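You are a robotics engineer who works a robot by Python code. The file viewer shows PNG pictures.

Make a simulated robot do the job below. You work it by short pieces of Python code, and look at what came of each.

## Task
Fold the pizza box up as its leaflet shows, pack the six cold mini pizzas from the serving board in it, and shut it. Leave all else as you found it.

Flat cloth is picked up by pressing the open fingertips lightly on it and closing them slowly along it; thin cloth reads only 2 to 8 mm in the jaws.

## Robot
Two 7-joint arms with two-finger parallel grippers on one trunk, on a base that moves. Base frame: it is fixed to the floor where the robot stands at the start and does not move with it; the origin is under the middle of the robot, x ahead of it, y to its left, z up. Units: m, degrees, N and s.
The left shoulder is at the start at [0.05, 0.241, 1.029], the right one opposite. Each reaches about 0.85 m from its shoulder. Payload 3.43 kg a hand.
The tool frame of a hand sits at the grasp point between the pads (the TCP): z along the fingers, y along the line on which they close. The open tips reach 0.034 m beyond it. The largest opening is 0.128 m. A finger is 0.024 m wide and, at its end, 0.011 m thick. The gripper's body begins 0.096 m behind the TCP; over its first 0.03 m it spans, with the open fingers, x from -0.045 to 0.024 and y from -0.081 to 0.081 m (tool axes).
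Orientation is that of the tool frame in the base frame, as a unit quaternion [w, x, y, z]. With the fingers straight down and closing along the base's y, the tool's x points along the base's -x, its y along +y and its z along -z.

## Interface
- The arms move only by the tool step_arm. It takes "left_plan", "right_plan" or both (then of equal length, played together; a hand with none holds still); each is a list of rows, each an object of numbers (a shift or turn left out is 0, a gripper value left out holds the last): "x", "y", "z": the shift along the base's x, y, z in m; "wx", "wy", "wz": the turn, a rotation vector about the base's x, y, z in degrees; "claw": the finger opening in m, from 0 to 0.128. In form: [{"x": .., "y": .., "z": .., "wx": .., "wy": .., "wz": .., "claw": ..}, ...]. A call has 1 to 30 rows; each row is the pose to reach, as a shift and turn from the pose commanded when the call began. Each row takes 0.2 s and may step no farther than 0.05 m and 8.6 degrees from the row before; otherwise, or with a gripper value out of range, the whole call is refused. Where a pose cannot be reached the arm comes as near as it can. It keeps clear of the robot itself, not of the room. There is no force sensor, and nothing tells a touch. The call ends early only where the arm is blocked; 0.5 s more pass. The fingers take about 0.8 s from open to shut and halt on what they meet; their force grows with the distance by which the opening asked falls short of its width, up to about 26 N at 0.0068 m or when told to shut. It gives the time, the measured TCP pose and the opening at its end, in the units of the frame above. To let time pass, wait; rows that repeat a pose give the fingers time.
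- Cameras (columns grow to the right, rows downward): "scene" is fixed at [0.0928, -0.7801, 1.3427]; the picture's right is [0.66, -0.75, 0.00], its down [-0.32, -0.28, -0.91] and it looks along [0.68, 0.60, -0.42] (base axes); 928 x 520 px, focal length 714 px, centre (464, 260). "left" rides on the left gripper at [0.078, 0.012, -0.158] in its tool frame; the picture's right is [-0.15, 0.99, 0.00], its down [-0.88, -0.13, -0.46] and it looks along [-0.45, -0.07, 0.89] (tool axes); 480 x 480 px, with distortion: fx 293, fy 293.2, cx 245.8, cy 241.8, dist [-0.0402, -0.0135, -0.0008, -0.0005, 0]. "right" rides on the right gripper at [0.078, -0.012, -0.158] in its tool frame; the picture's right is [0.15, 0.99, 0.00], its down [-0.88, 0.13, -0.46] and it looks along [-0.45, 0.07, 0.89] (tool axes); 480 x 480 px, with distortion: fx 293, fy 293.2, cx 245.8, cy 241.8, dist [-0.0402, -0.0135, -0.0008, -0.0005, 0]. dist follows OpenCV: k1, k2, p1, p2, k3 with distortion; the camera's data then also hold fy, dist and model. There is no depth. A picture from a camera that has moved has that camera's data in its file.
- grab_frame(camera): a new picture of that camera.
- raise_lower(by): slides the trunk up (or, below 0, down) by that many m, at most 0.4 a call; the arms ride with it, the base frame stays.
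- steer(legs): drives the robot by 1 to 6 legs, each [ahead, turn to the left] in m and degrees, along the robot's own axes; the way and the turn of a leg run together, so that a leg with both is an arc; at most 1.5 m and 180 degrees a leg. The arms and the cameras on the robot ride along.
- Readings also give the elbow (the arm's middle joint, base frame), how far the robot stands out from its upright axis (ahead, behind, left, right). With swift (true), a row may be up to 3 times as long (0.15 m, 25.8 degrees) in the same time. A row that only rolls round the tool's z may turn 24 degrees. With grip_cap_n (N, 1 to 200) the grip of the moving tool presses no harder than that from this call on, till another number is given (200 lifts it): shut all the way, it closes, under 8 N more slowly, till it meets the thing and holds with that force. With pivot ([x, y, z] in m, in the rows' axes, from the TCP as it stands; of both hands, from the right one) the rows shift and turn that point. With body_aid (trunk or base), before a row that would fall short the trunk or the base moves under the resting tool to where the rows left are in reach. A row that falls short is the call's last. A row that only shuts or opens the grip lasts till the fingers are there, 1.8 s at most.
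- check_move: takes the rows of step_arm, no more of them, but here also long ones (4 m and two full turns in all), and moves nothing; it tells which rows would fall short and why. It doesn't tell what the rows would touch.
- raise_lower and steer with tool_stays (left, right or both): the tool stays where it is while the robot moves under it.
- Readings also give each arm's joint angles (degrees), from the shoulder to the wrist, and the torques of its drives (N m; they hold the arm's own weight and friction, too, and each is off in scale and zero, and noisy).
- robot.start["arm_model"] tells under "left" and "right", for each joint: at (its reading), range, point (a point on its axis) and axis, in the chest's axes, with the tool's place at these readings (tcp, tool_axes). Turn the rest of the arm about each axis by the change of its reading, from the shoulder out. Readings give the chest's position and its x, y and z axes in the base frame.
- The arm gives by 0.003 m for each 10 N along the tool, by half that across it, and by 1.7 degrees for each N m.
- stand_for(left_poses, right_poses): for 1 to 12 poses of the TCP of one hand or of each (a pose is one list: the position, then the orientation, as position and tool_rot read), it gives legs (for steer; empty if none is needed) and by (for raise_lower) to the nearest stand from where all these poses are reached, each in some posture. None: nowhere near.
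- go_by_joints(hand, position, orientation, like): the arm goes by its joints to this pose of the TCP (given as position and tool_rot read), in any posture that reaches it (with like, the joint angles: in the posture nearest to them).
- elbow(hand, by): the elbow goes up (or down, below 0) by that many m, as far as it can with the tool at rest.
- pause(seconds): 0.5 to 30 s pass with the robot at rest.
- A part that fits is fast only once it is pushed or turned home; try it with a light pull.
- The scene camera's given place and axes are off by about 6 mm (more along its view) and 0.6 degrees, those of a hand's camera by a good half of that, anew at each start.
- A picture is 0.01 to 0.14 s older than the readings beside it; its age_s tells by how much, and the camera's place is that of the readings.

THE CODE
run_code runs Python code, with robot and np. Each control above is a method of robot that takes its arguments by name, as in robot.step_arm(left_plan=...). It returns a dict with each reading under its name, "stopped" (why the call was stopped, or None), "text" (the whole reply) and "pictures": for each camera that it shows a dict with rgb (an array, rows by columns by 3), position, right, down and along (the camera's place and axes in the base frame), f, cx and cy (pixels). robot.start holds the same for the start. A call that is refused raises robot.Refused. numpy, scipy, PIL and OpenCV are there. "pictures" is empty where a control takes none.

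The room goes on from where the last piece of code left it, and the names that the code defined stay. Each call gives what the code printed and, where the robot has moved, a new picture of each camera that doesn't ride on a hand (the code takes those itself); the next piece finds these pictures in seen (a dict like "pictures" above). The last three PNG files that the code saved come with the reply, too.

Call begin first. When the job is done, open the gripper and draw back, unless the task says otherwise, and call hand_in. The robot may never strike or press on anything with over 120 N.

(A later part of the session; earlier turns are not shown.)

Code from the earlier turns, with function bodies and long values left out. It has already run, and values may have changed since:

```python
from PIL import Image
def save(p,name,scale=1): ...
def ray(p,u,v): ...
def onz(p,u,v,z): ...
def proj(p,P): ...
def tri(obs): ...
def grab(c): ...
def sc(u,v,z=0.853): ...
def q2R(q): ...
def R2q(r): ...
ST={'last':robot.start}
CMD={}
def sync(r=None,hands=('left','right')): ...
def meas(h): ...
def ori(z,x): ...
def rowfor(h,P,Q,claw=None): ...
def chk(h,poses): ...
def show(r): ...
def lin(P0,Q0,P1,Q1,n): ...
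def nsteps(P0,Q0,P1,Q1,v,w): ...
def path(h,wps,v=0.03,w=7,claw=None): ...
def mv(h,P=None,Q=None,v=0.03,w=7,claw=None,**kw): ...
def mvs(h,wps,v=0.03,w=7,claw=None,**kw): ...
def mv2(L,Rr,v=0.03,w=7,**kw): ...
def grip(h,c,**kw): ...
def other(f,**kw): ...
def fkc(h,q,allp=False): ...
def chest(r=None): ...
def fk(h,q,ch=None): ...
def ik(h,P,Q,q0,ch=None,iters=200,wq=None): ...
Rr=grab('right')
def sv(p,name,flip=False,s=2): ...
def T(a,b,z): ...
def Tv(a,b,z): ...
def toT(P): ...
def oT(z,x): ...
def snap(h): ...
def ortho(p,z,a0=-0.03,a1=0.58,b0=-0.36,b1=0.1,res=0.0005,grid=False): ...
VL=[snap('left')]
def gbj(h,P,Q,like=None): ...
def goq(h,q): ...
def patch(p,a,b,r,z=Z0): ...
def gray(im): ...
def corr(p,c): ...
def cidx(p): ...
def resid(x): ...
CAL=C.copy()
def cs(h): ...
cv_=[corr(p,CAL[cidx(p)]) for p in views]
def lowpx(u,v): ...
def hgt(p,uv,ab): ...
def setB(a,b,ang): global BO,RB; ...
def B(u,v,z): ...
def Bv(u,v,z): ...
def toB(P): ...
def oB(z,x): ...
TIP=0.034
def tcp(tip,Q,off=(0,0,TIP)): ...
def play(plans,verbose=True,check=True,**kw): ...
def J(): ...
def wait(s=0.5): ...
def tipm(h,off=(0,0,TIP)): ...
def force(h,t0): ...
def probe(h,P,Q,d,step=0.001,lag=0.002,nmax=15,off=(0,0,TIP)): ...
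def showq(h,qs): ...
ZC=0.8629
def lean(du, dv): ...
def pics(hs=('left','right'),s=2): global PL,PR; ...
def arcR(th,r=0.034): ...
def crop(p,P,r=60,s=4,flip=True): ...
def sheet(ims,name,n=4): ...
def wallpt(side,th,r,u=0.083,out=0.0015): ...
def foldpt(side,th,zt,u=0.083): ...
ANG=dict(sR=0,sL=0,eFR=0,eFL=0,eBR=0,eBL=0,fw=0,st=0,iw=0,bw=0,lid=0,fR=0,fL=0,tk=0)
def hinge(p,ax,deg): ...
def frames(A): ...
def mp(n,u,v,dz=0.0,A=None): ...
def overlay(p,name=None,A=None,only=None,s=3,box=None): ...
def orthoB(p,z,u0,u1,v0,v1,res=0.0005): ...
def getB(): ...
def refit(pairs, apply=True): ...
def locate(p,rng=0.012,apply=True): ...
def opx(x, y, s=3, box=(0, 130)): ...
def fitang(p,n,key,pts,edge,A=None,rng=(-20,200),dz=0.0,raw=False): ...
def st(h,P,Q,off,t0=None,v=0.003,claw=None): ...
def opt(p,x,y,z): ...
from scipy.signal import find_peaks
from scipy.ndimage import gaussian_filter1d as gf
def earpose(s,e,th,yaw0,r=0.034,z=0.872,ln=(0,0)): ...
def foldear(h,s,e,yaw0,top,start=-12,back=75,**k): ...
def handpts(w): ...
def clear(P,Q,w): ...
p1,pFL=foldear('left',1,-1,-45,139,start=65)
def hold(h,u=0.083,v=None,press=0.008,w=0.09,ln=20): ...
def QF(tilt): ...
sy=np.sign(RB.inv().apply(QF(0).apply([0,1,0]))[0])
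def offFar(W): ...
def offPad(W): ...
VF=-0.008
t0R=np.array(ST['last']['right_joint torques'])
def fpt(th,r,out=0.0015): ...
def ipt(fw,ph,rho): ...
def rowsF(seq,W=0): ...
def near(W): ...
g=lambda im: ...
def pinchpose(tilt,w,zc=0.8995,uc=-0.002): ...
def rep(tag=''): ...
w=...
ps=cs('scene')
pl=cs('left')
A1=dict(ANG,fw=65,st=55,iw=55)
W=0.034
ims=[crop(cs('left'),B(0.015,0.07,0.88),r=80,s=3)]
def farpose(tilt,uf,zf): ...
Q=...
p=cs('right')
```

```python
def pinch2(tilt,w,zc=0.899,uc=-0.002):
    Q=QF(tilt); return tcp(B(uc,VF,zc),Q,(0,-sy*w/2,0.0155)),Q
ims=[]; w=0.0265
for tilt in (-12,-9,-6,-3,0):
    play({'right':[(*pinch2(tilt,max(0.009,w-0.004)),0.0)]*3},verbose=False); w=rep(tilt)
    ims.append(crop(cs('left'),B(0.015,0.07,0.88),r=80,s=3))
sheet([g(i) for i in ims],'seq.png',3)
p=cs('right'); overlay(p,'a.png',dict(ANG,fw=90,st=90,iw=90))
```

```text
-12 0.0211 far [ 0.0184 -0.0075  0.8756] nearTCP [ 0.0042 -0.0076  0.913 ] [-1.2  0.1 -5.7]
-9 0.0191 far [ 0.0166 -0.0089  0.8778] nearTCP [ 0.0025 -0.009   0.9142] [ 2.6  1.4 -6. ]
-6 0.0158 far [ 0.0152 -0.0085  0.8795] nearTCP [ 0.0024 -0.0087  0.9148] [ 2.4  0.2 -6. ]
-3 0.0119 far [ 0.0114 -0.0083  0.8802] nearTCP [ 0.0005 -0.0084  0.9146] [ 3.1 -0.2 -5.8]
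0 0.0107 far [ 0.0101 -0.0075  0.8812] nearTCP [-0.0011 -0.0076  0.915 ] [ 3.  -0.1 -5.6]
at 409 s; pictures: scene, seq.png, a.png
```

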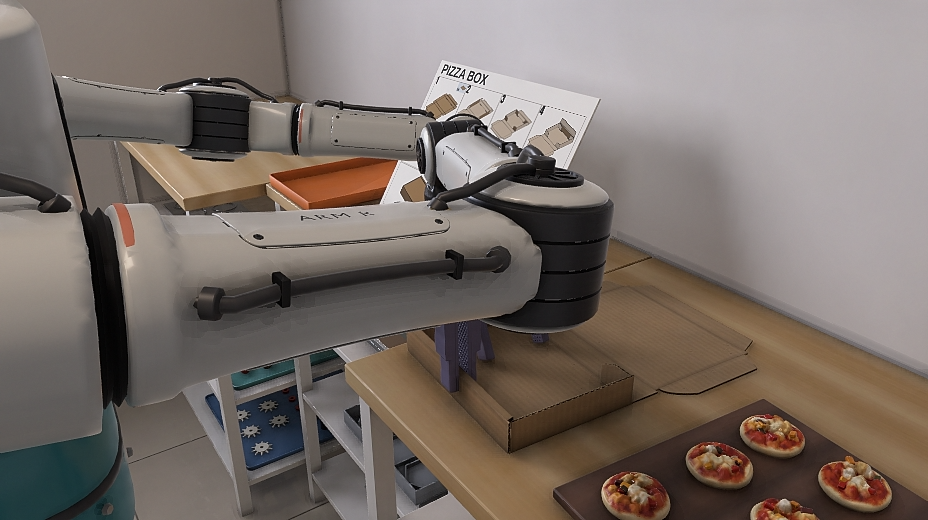

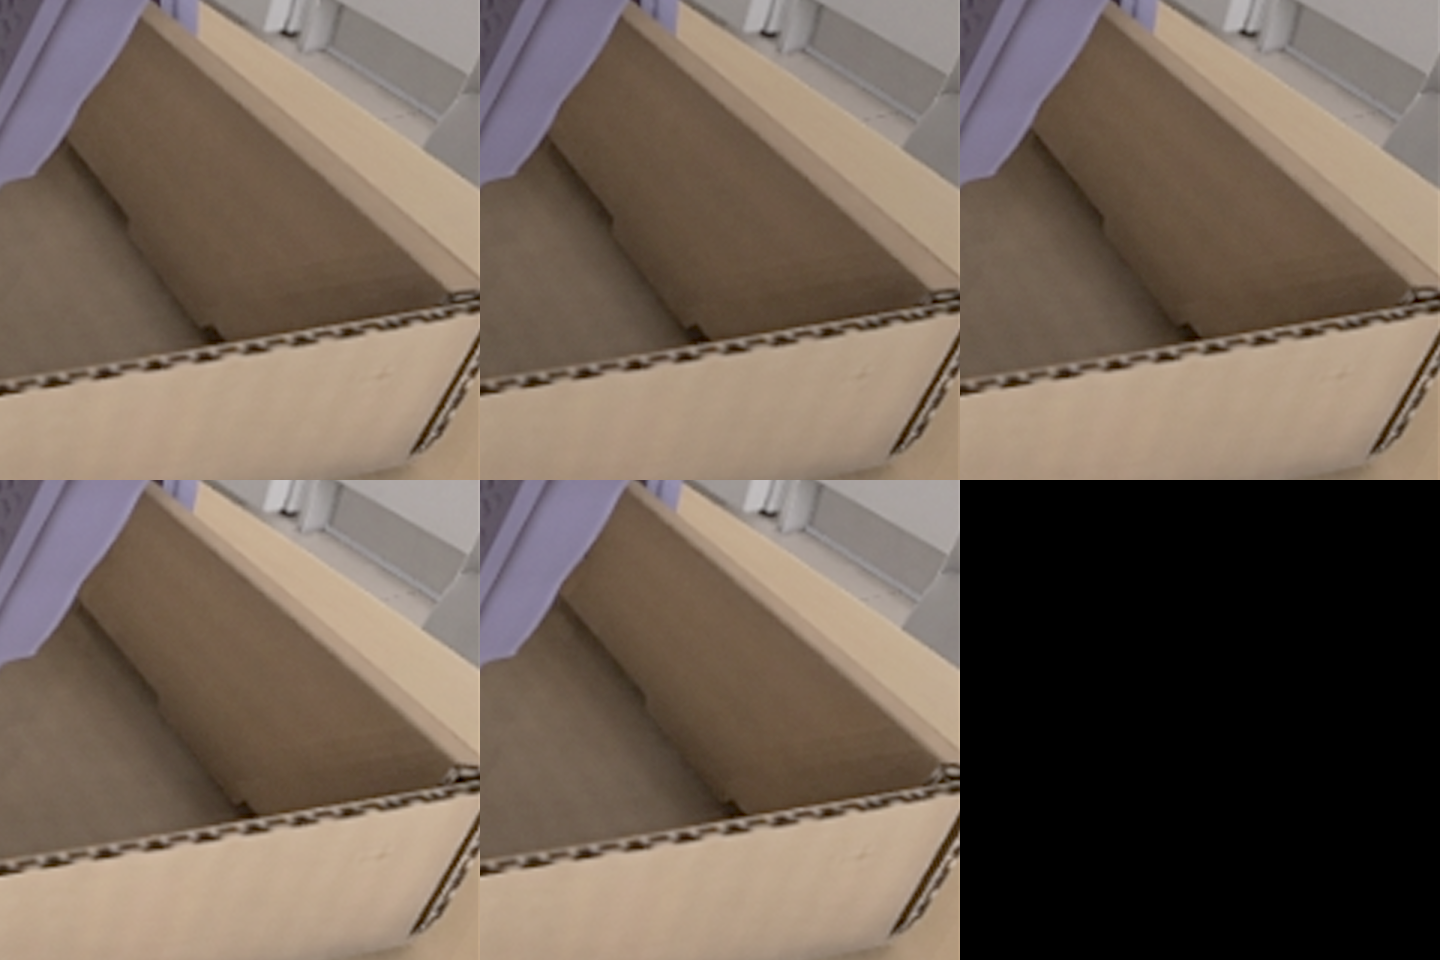

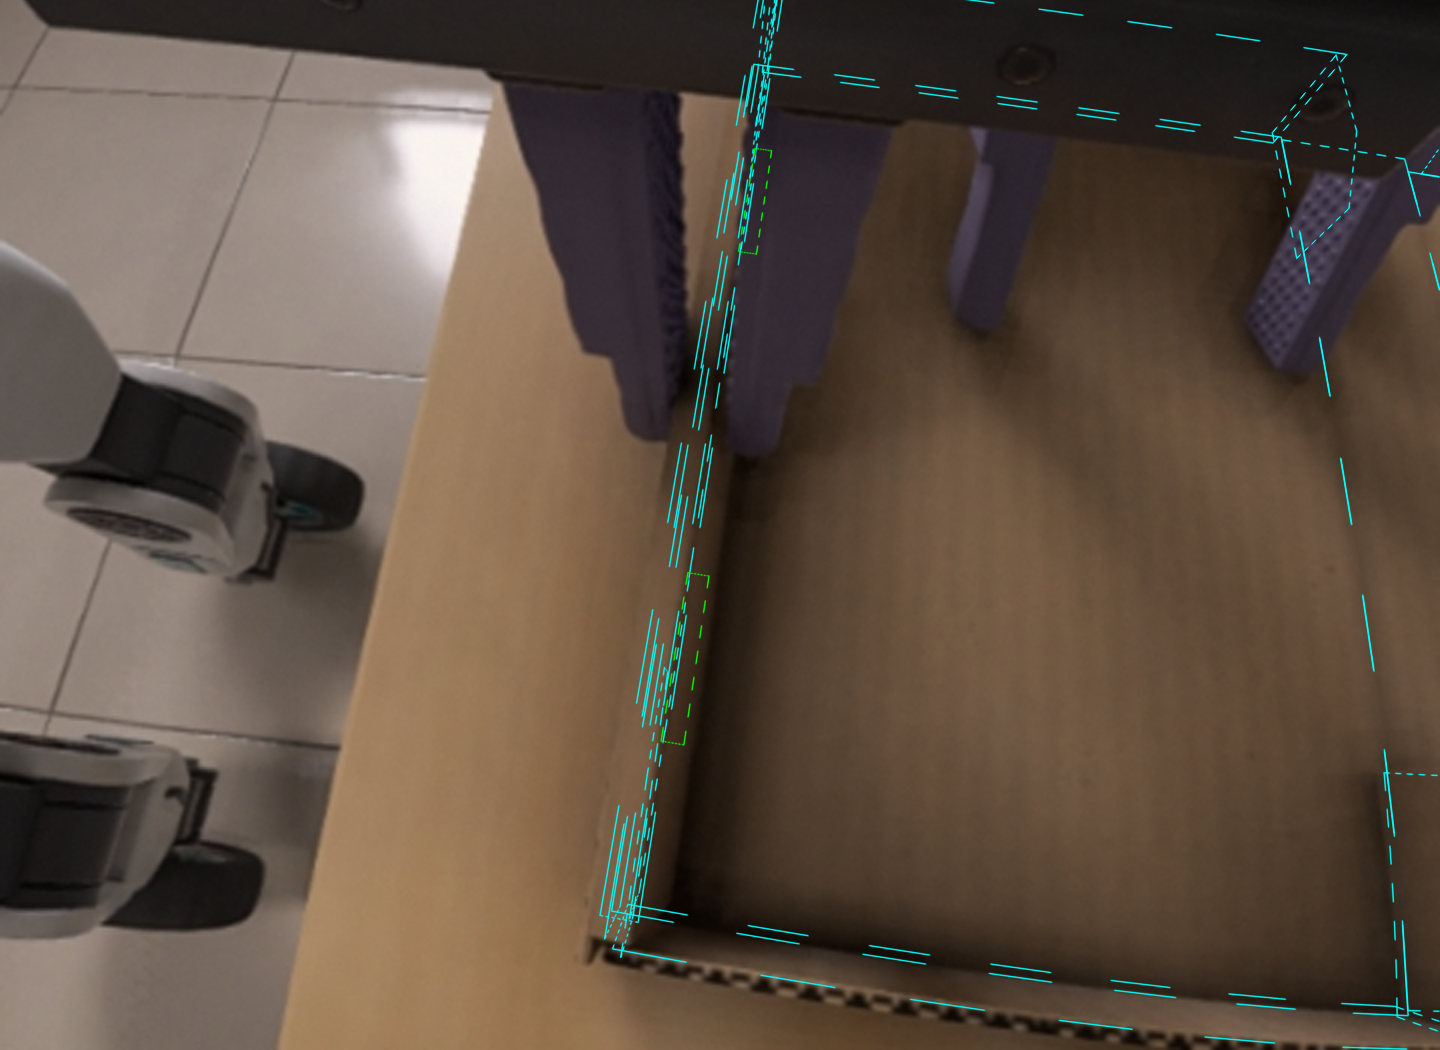

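```python
ims=[]
for tilt in (2,4,6):
    Q=QF(tilt)
    play({'right':[(tcp(B(-0.0015,VF,0.8805),Q,near(0.008)),Q,0.0)]*3},verbose=False); w=rep(tilt)
    ims.append(crop(cs('left'),B(0.015,0.07,0.88),r=80,s=3))
sheet([g(i) for i in ims],'seq.png',3)
p=cs('right'); overlay(p,'a.png',dict(ANG,fw=90,st=90,iw=90))
```

```text
2 0.0109 far [ 0.0081 -0.0076  0.8812] nearTCP [-0.0043 -0.0076  0.9147] [ 3.8  0.1 -5.6]
4 0.0109 far [ 0.0115 -0.0079  0.8802] nearTCP [-0.0018 -0.0081  0.9133] [ 4.1  0.5 -5.3]
6 0.0106 far [ 0.0096 -0.0068  0.8805] nearTCP [-0.0046 -0.0069  0.9131] [ 4.4  0.1 -7. ]
at 411 s; pictures: scene, seq.png, a.png
```

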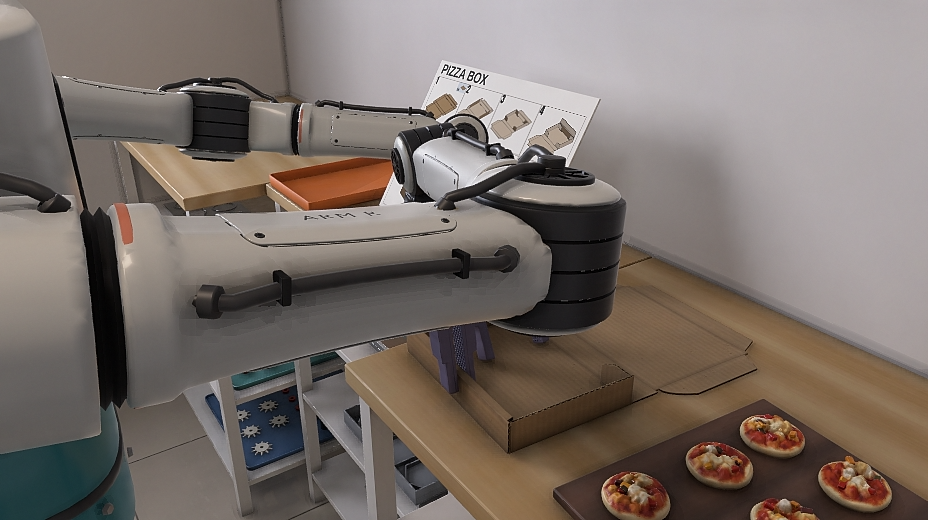

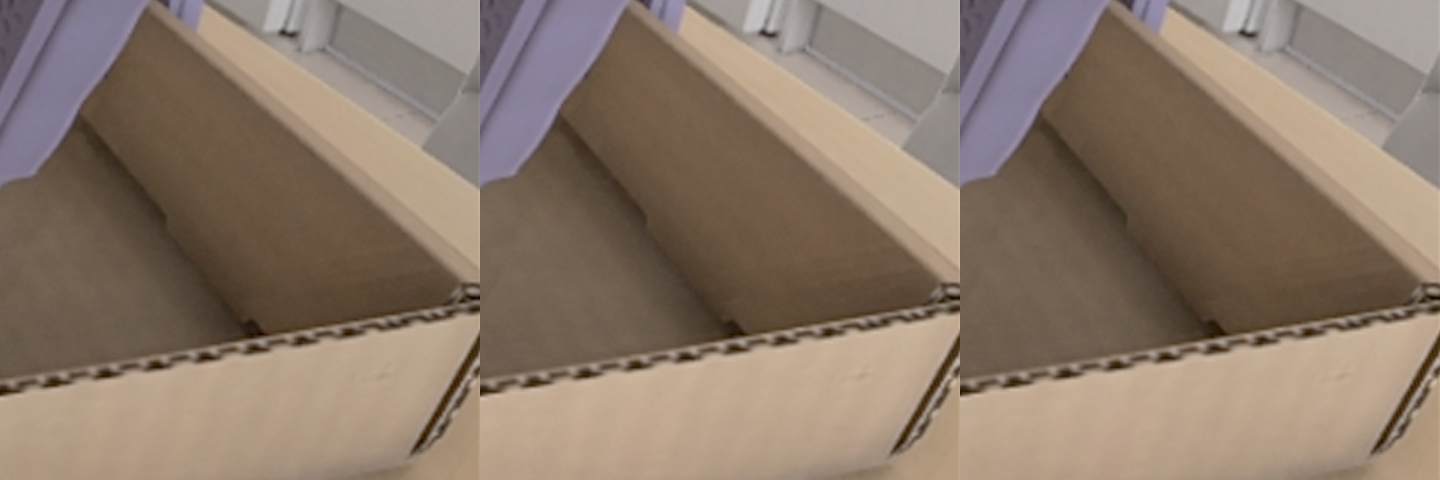

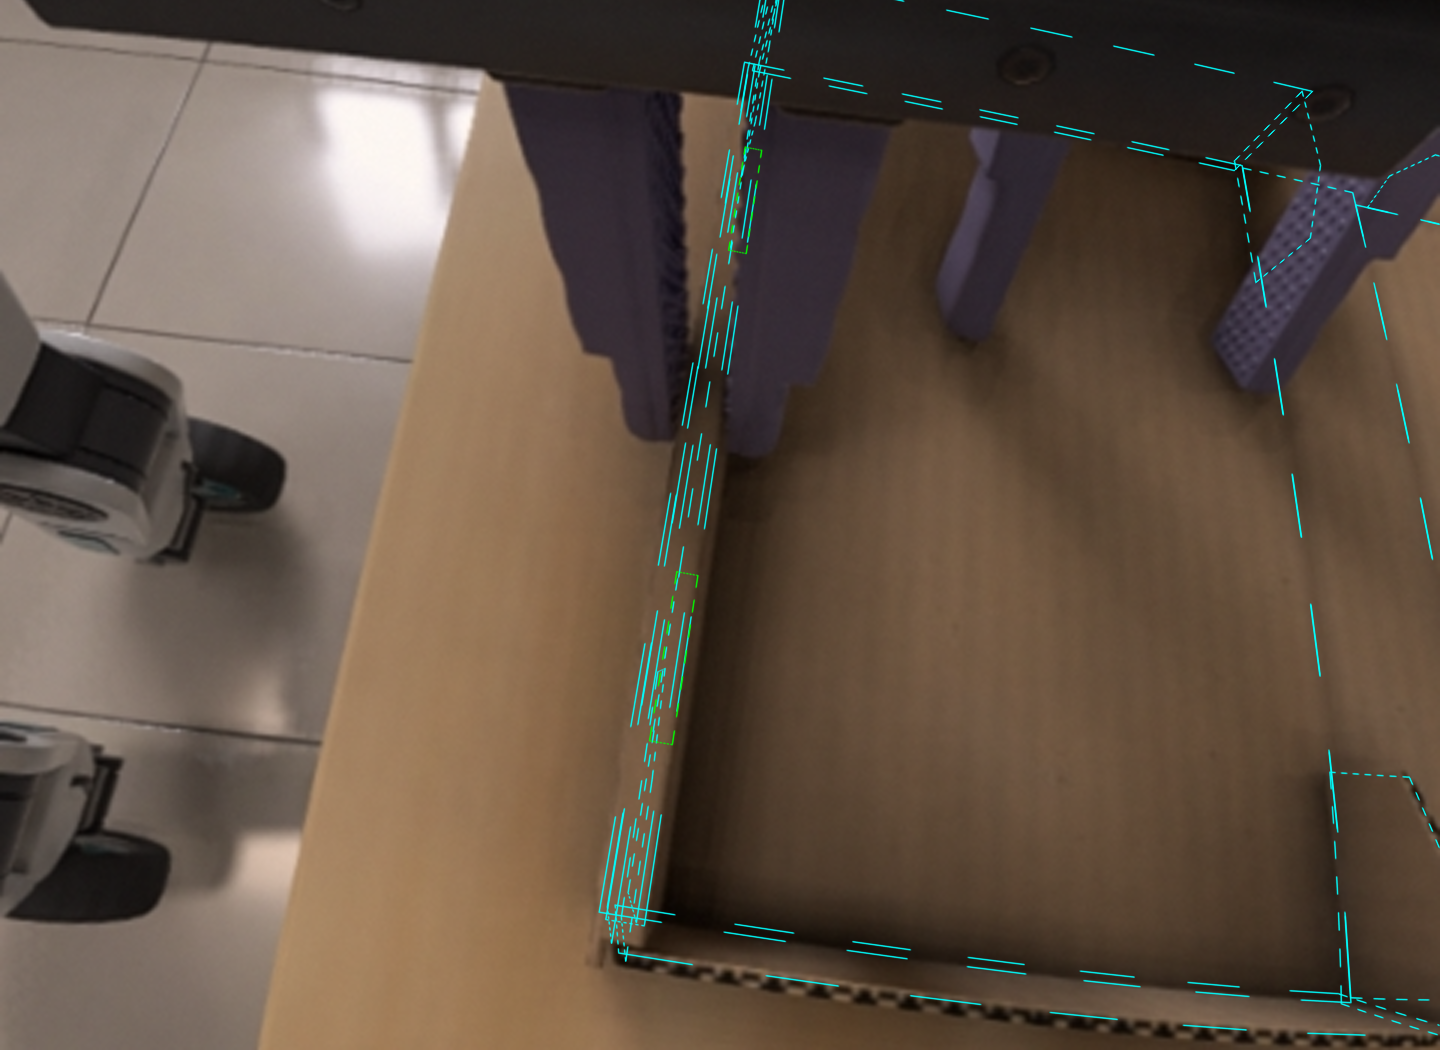

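```python
ims=[]
Q=QF(2)
play({'right':[(tcp(B(0.0115,VF,0.880),Q,offPad(0.0145)),Q,0.0145)]*3},verbose=False); rep('ease')
Q=QF(0)
play({'right':[(tcp(B(0.012,VF,0.872),Q,offPad(0.0145)),Q,0.0145)]*3},verbose=False); rep('down')
ims.append(crop(cs('left'),B(0.015,0.07,0.88),r=80,s=3))
P,Q,Wd=farpose(-8,0.0135,0.870); print(Wd)
play({'right':[(P,Q,Wd)]*3},verbose=False); w=rep('tilted')
ims.append(crop(cs('left'),B(0.015,0.07,0.88),r=80,s=3))
def pinch3(tilt,w,zc=0.899,uc=-0.002):
    Q=QF(tilt); return tcp(B(uc,VF,zc),Q,(0,-sy*w/2,TIP-0.0266)),Q
for tilt in (-6,-4,-2,0):
    play({'right':[(*pinch3(tilt,max(0.007,w-0.004)),0.0)]*3},verbose=False); w=rep(tilt)
    ims.append(crop(cs('left'),B(0.015,0.07,0.88),r=80,s=3))
sheet([g(i) for i in ims],'seq.png',3)
p=cs('right'); overlay(p,'a.png',dict(ANG,fw=90,st=90,iw=90))
```

```text
ease 0.0147 far [ 0.0111 -0.0073  0.8782] nearTCP [-0.0046 -0.0074  0.9118] [-0.9  1.1 -7. ]
down 0.0147 far [ 0.0137 -0.0082  0.8716] nearTCP [-0.0011 -0.0082  0.9056] [-0.9  0.6 -6.3]
0.01938517499333624
tilted 0.0198 far [ 0.013  -0.0081  0.8693] nearTCP [-0.0018 -0.008   0.9058] [-2.   0.3 -7.7]
-6 0.0105 far [ 0.0079 -0.0078  0.8703] nearTCP [ 0.0006 -0.0079  0.9051] [-3.4  1.  -6.3]
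-4 0.009 far [ 0.0072 -0.0074  0.8713] nearTCP [-0.0003 -0.0075  0.9057] [ 3.7  1.3 -8.3]
-2 0.0083 far [ 0.0071 -0.0075  0.8714] nearTCP [-0.0005 -0.0076  0.9056] [ 3.6  3.  -9.3]
0 0.0082 far [ 0.0077 -0.008   0.8701] nearTCP [-0.0004 -0.0082  0.9041] [ 1.5  2.1 -8.6]
at 416 s; pictures: scene, seq.png, a.png
```

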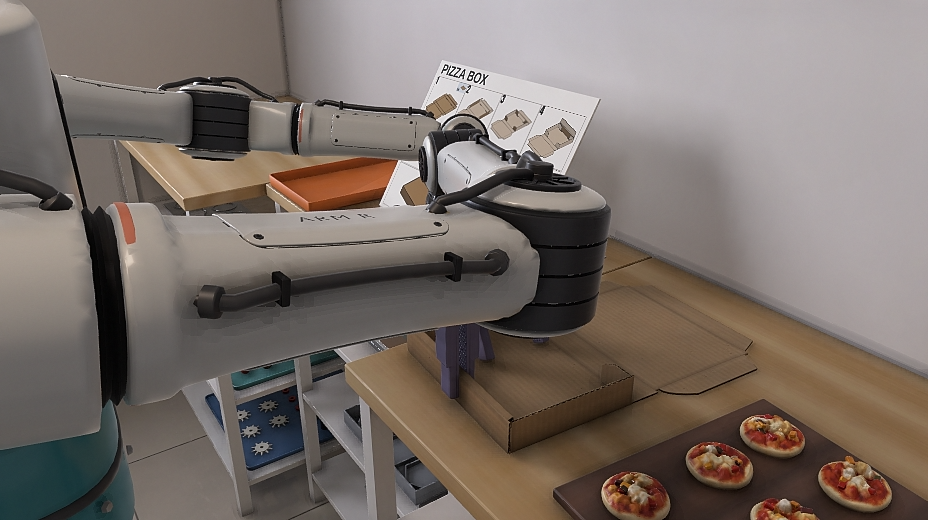

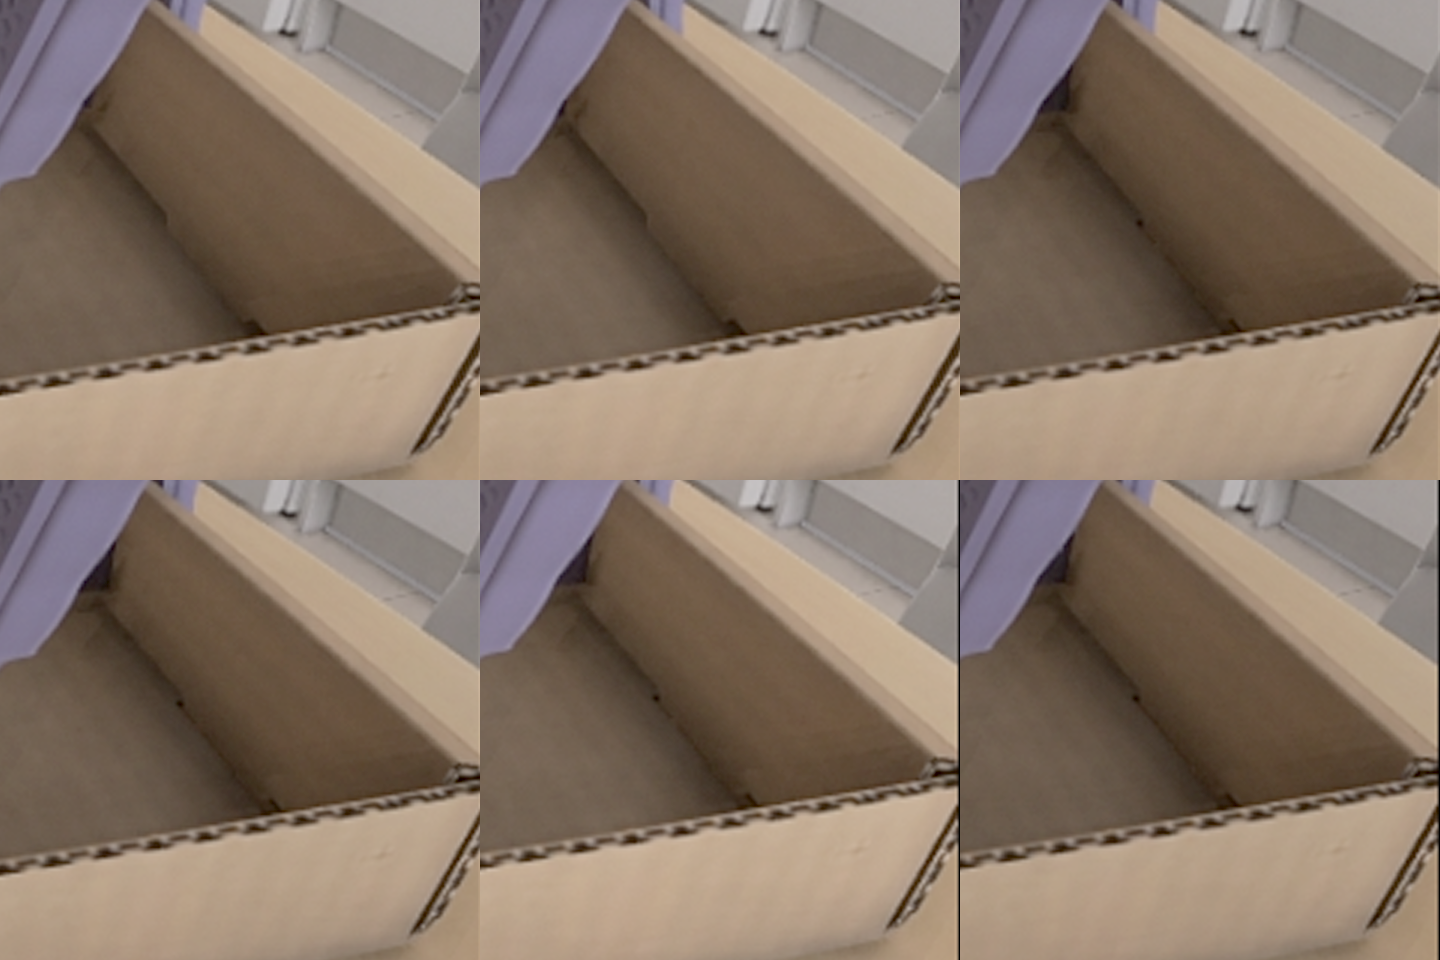

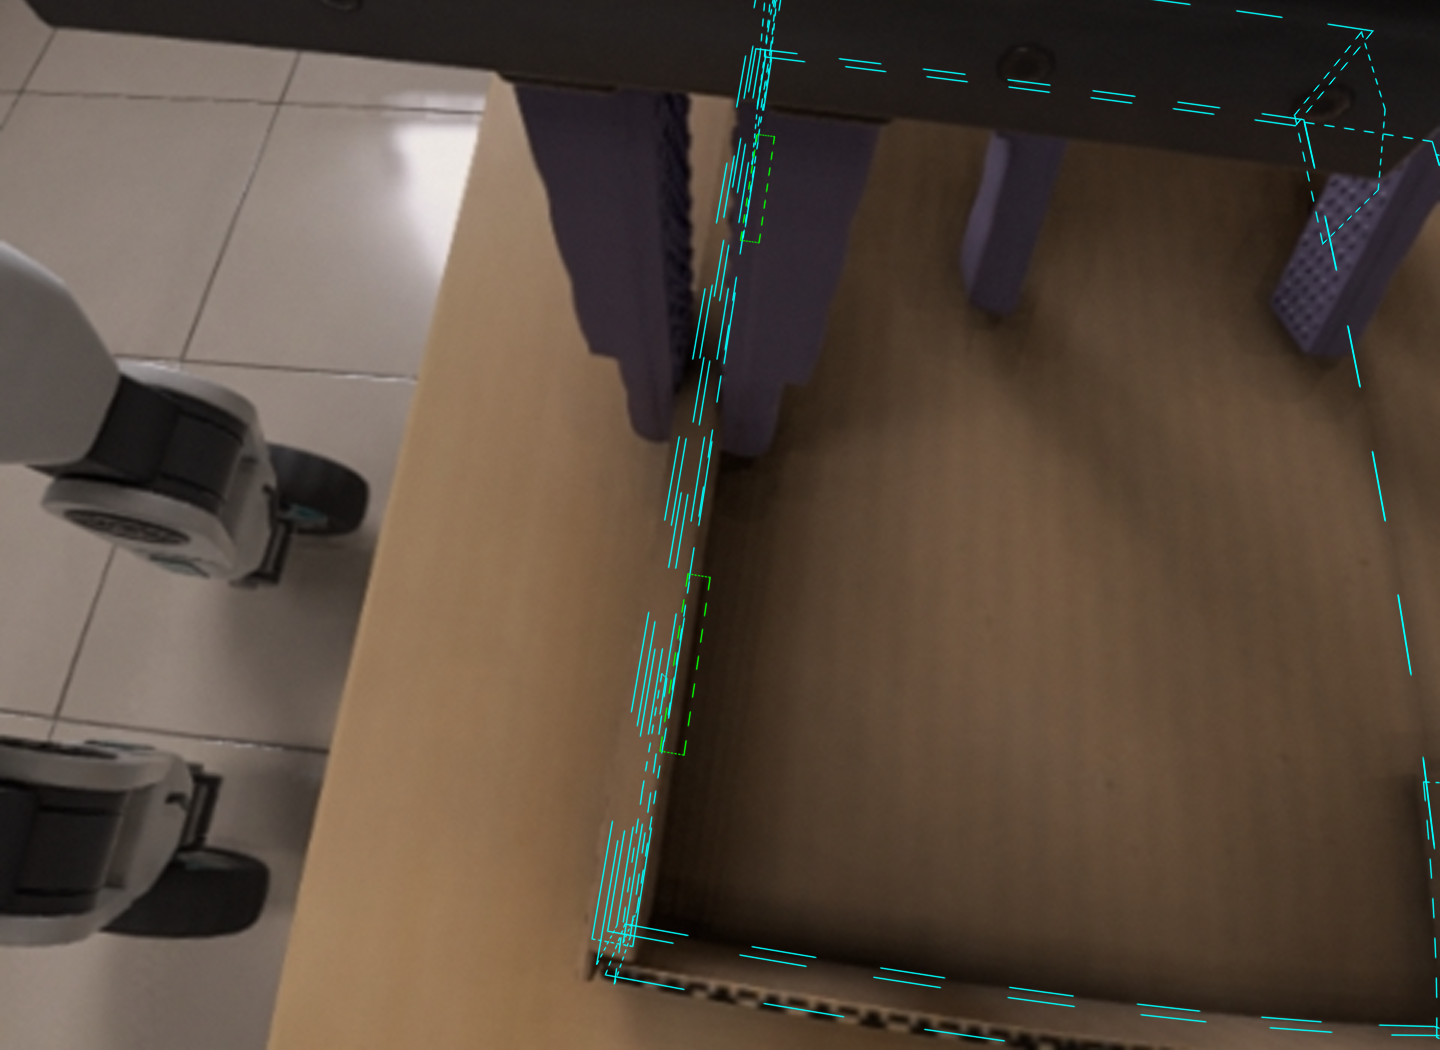

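```python
play({'right':[(*pinch3(-3,0.0085),0.0)]*3},verbose=False); rep()
Q=QF(0)
play({'right':[(tcp(B(0.0035,VF,0.872),Q),Q,0.03)]*4},verbose=False); wait(1)
ims=[crop(cs('left'),B(0.015,0.07,0.88),r=80,s=3)]
mv('right',tcp(B(0.0035,VF,0.912),Q),Q,v=0.012,verbose=False)
grip('right',0.0,verbose=False); t0R=np.array(ST['last']['right_joint torques'])
for z in (0.904,0.900,0.896,0.892): st('right',B(0.0055,VF,z),Q,(0,0,TIP),t0R)
ims.append(crop(cs('left'),B(0.015,0.07,0.88),r=80,s=3))
mv('right',tcp(B(0.0035,VF,0.93),Q),Q,v=0.012,verbose=False); wait(2)
ims.append(crop(cs('left'),B(0.015,0.07,0.88),r=80,s=3))
sheet([g(i) for i in ims],'seq.png',3)
mv('right',B(0.05,-0.06,0.96),oB(lean(-15,10),(0.5,-1,0)),claw=0.1); wait()
p=cs('right'); ANG.update(fw=90,st=90,iw=90); Image.fromarray(g(overlay(p,None,only=['base']))).save('a.png')
```

```text
0.0084 far [ 0.0073 -0.0072  0.8701] nearTCP [-0.0001 -0.0074  0.9043] [ 2.1  0.1 -9. ]
cmd [ 0.0055 -0.008   0.904 ] got [ 0.0073 -0.0076  0.9042] F [-0.1  0.   0.6] 0.0
cmd [ 0.0055 -0.008   0.9   ] got [ 0.0082 -0.0087  0.9022] F [ 0.1 -1.6  5.6] 0.0
cmd [ 0.0055 -0.008   0.896 ] got [ 0.0083 -0.0087  0.9019] F [-0.5 -2.8 12.9] 0.0
cmd [ 0.0055 -0.008   0.892 ] got [ 0.0078 -0.0073  0.9012] F [-0.2 -2.3 19. ] 0.0
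t=428.0 | l [ 0.7159 -0.3095  0.8985] w=0.0705 err=[ 2.7 -2.2 11.4] 0.8deg | r [ 0.6232 -0.3961  0.9594] w=0.0997 err=[ 0.7 -0.4 -0.6] 0.0deg
at 428 s; pictures: scene, seq.png, a.png
```

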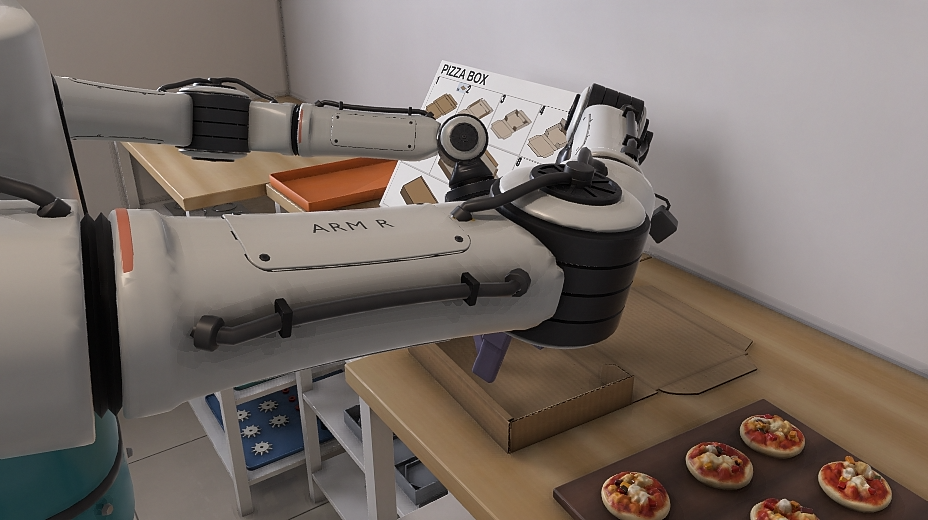

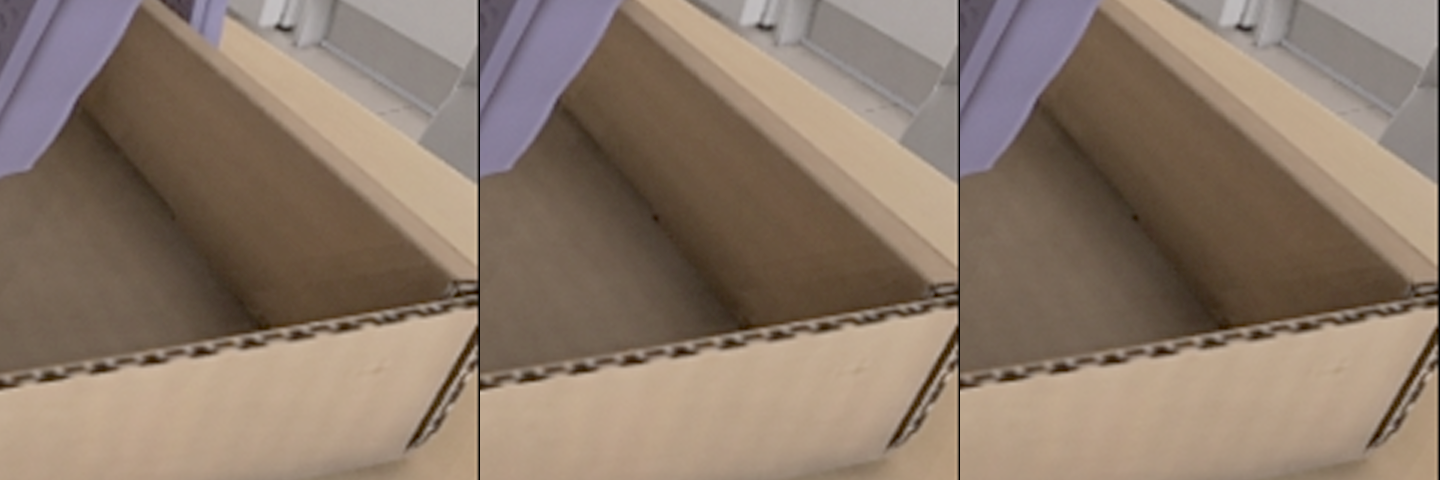

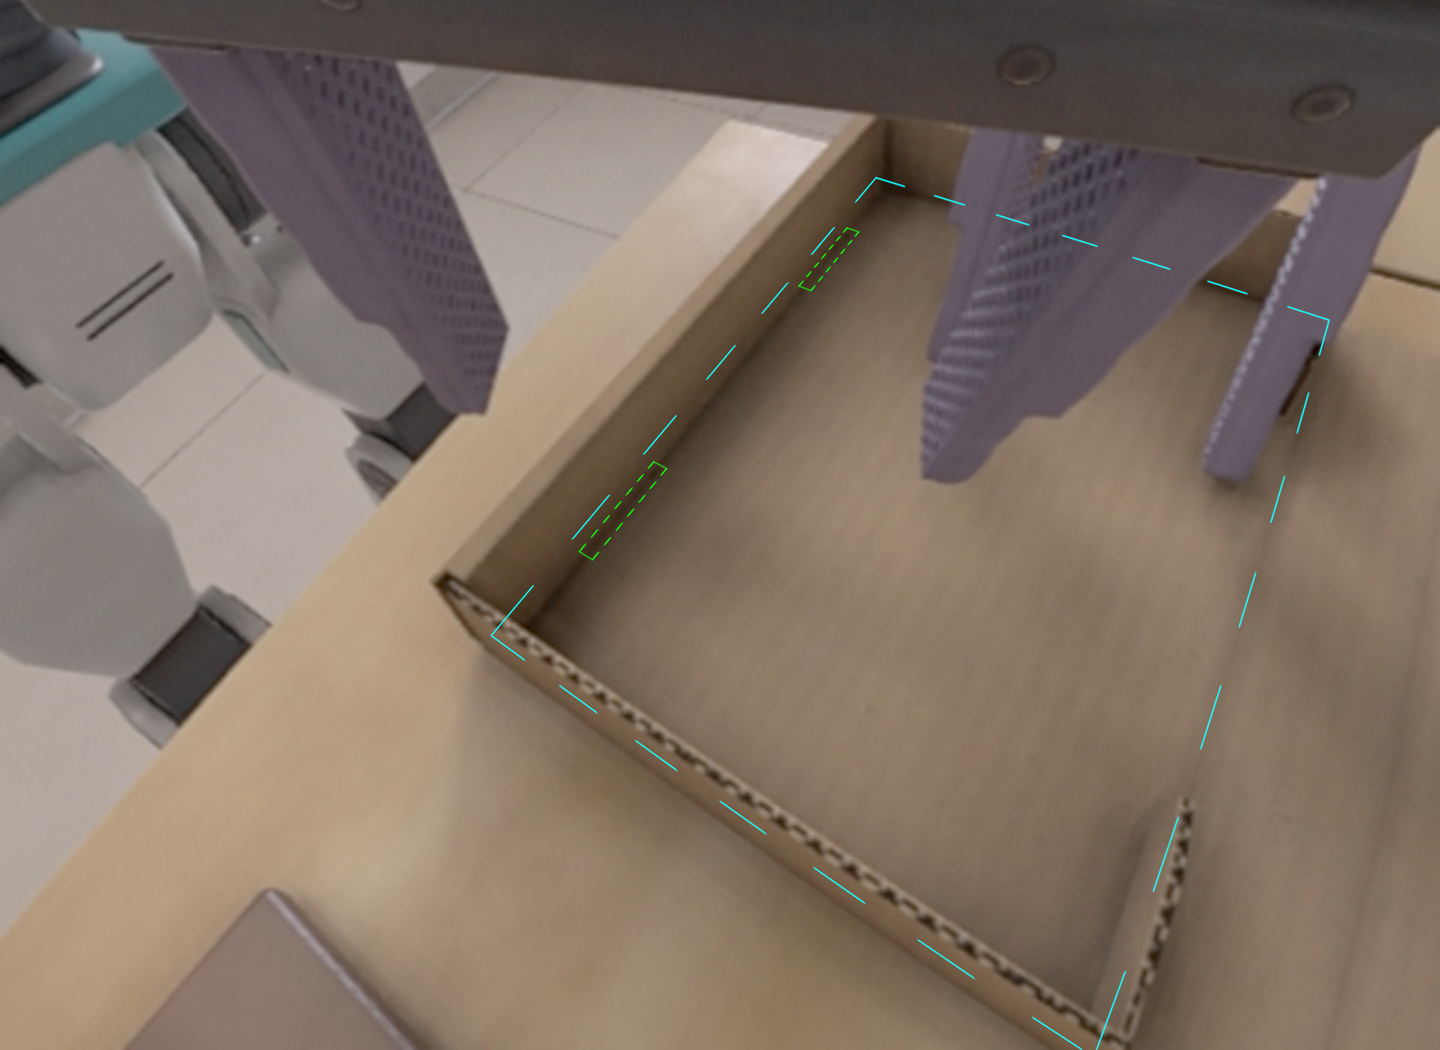

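```python
for z in (0.05,0.1,0.15): print(z,toT(onz(pFL,*opx(1054,465),z)),toT(onz(pFL,*opx(1022,835),z)))
print('knee',toT(onz(pFL,*opx(1135,350),0.3)),toT(onz(pFL,*opx(1135,350),0.45)),'cam',toT(pFL['position']))
print('base then',toT([0.1759,-0.2529,0]),'now',toT([0.1218,-0.2401,0]),'legfoot',toT(onz(pFL,*opx(740,722),0)))
mv('left',CMD['left'][0]+[0,0,0.08],None,v=0.02,verbose=False)
mv('left',B(0.06,0.17,1.02),oB(lean(0,-10),(-0.5,1,0)),verbose=False)
mv('right',B(0.19,-0.06,0.99),oB(lean(12,0),(-1,0,0)),claw=0.128); wait()
p=cs('right'); overlay(p,'a.png',only=['base','bw','lid','fR','fL','tk','sR','sL'])
```

```text
0.05 [-0.2964 -0.3694  0.05  ] [-0.2911  0.0311  0.05  ]
0.1 [-0.28   -0.3495  0.1   ] [-0.2749  0.0311  0.1   ]
0.15 [-0.2635 -0.3297  0.15  ] [-0.2588  0.0312  0.15  ]
knee [-0.2845 -0.4034  0.3   ] [-0.2213 -0.3175  0.45  ] cam [0.036  0.0325 1.0614]
base then [-0.3525 -0.1699  0.    ] now [-0.4081 -0.1713  0.    ] legfoot [ 0.0085 -0.0115  0.    ]
t=436.2 | l [ 0.7072 -0.1823  1.0206] w=0.0705 err=[ 0.8 -1.   0.6] 0.2deg | r [ 0.7568 -0.4406  0.9901] w=0.1276 err=[1.9 0.4 0.1] 0.1deg
at 437 s; pictures: scene, a.png
```

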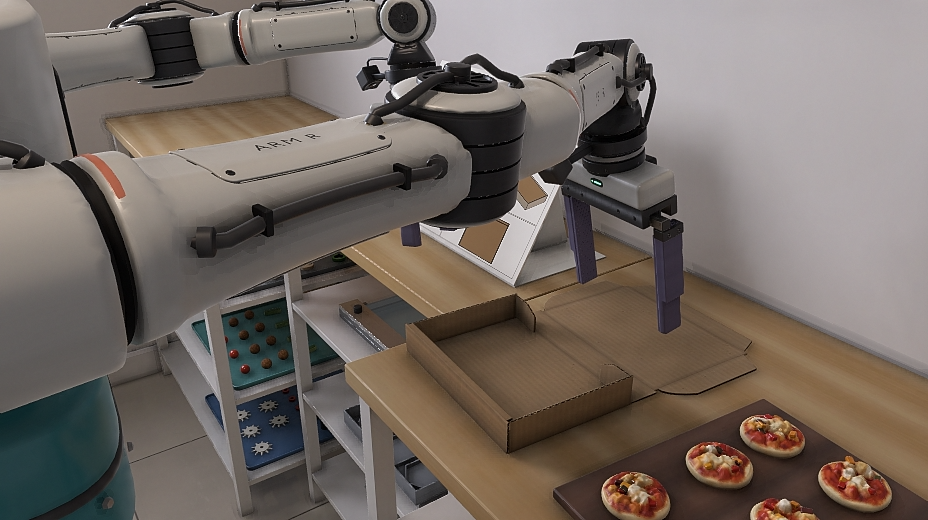

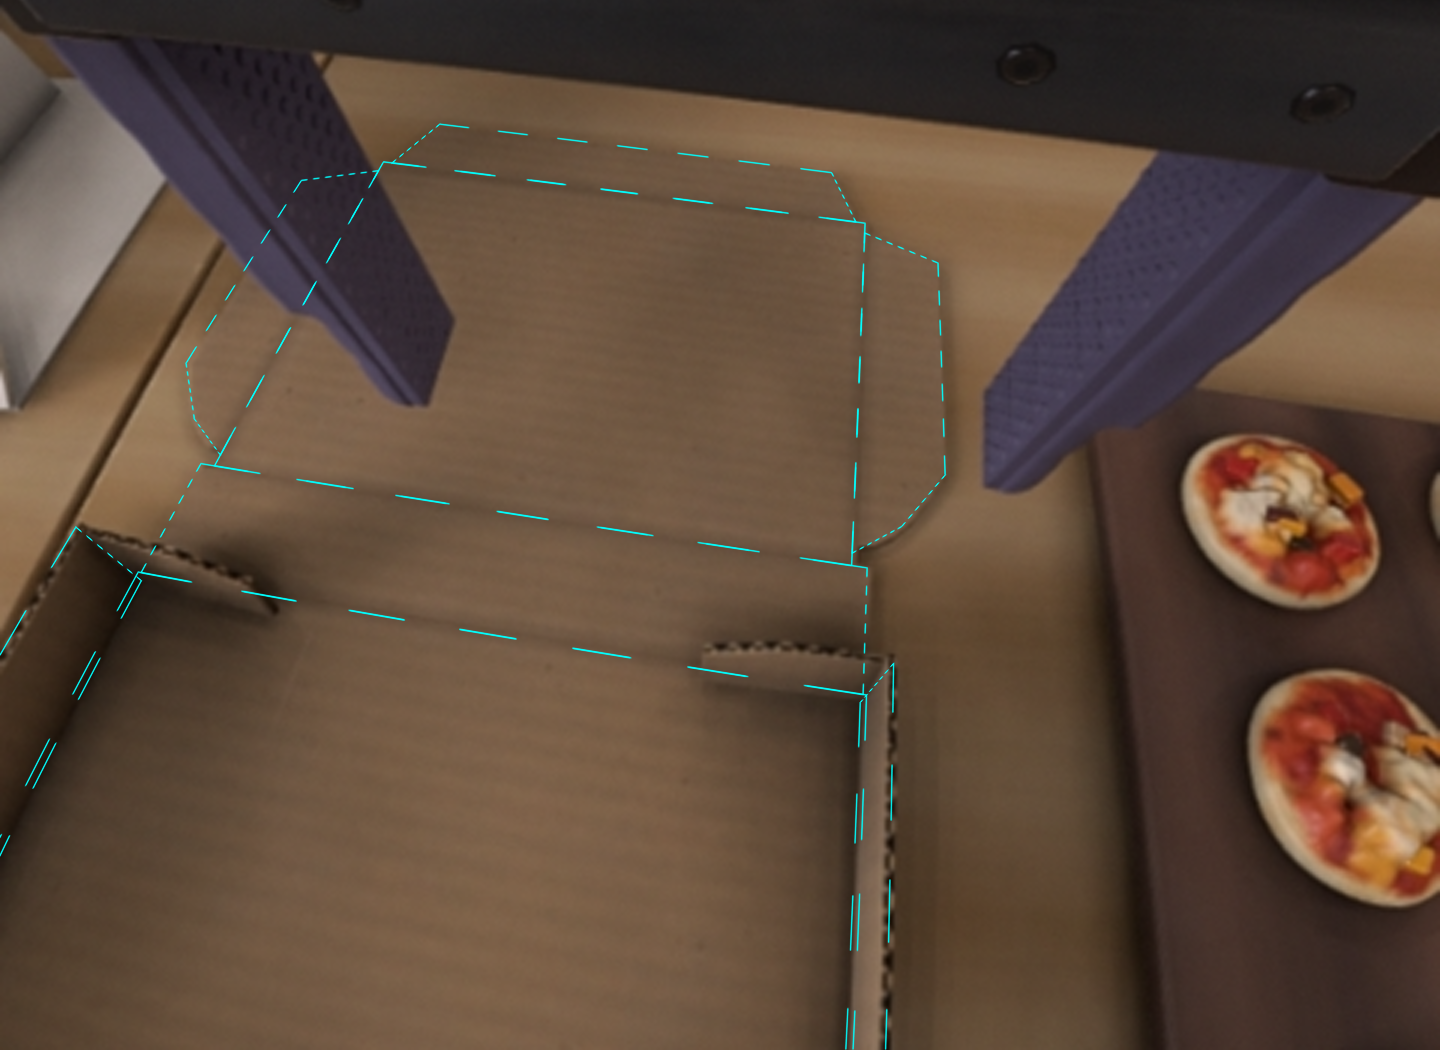

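```python
im=orthoB(p,ZC,0.14,0.41,-0.16,0.16,0.00025); gg=im.astype(float).mean(-1)
def valleys(prof,X,pm=2):
    dd=gf(prof,3)-gf(prof,20); pk,pr=find_peaks(-dd,prominence=pm); return [(round(float(X[k]),4),round(float(x),1)) for k,x in zip(pk,pr['prominences'])]
U=0.41-np.arange(gg.shape[0])*0.00025; V=0.16-np.arange(gg.shape[1])*0.00025
for v0,v1 in [(0.06,0.01),(0.0,-0.04),(-0.04,-0.06),(-0.06,-0.1)]:
    print(v0,v1,valleys(gg[:,(V<v0)&(V>v1)].mean(1),U,3.5))
for u0,u1 in [(0.34,0.31),(0.29,0.25),(0.25,0.225)]:
    print(u0,u1,valleys(gg[(U<u0)&(U>u1)].mean(0),V,3))
Image.fromarray(g(im)).save('a.png')
fitang(p,'eBR','eBR',[(785,646)],((0.193,-0.149),)*2); fitang(p,'eBL','eBL',[(210,562)],((0.193,0.149),)*2)
pz=cv_[len(VL)+0]
im=ortho(corr(Rr,CAL[1]),0.88,0.02,0.40,-0.58,-0.28,0.0004,0.05); Image.fromarray(im).save('b.png')
```

```text
0.06 0.01 [(0.3915, 5.3), (0.3607, 7.8), (0.2445, 5.4), (0.2225, 4.5), (0.2052, 9.5), (0.167, 10.4)]
0.0 -0.04 [(0.3915, 5.1), (0.3612, 7.2), (0.2225, 4.2), (0.2052, 8.9), (0.1672, 10.1)]
-0.04 -0.06 [(0.3917, 5.5), (0.3615, 7.0), (0.239, 4.1), (0.2052, 9.0), (0.1675, 9.9)]
-0.06 -0.1 [(0.3915, 6.7), (0.362, 7.4), (0.3145, 3.9), (0.2057, 8.5), (0.177, 13.7), (0.1617, 10.2)]
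0.34 0.31 [(0.0965, 3.7), (0.037, 3.1), (-0.1087, 9.0), (-0.1405, 10.2)]
0.29 0.25 [(0.1522, 42.6), (0.1393, 7.6), (0.108, 7.1), (0.0485, 21.7), (-0.1087, 11.3), (-0.1413, 19.6), (-0.1555, 3.5)]
0.25 0.225 [(0.1502, 59.7), (0.129, 3.5), (0.1082, 12.9), (0.0465, 10.0), (-0.109, 12.8), (-0.1398, 5.9)]
eBR [(89.5, 0.7)]
eBL [(90.5, 12.9)]
at 437 s; pictures: a.png, b.png
```

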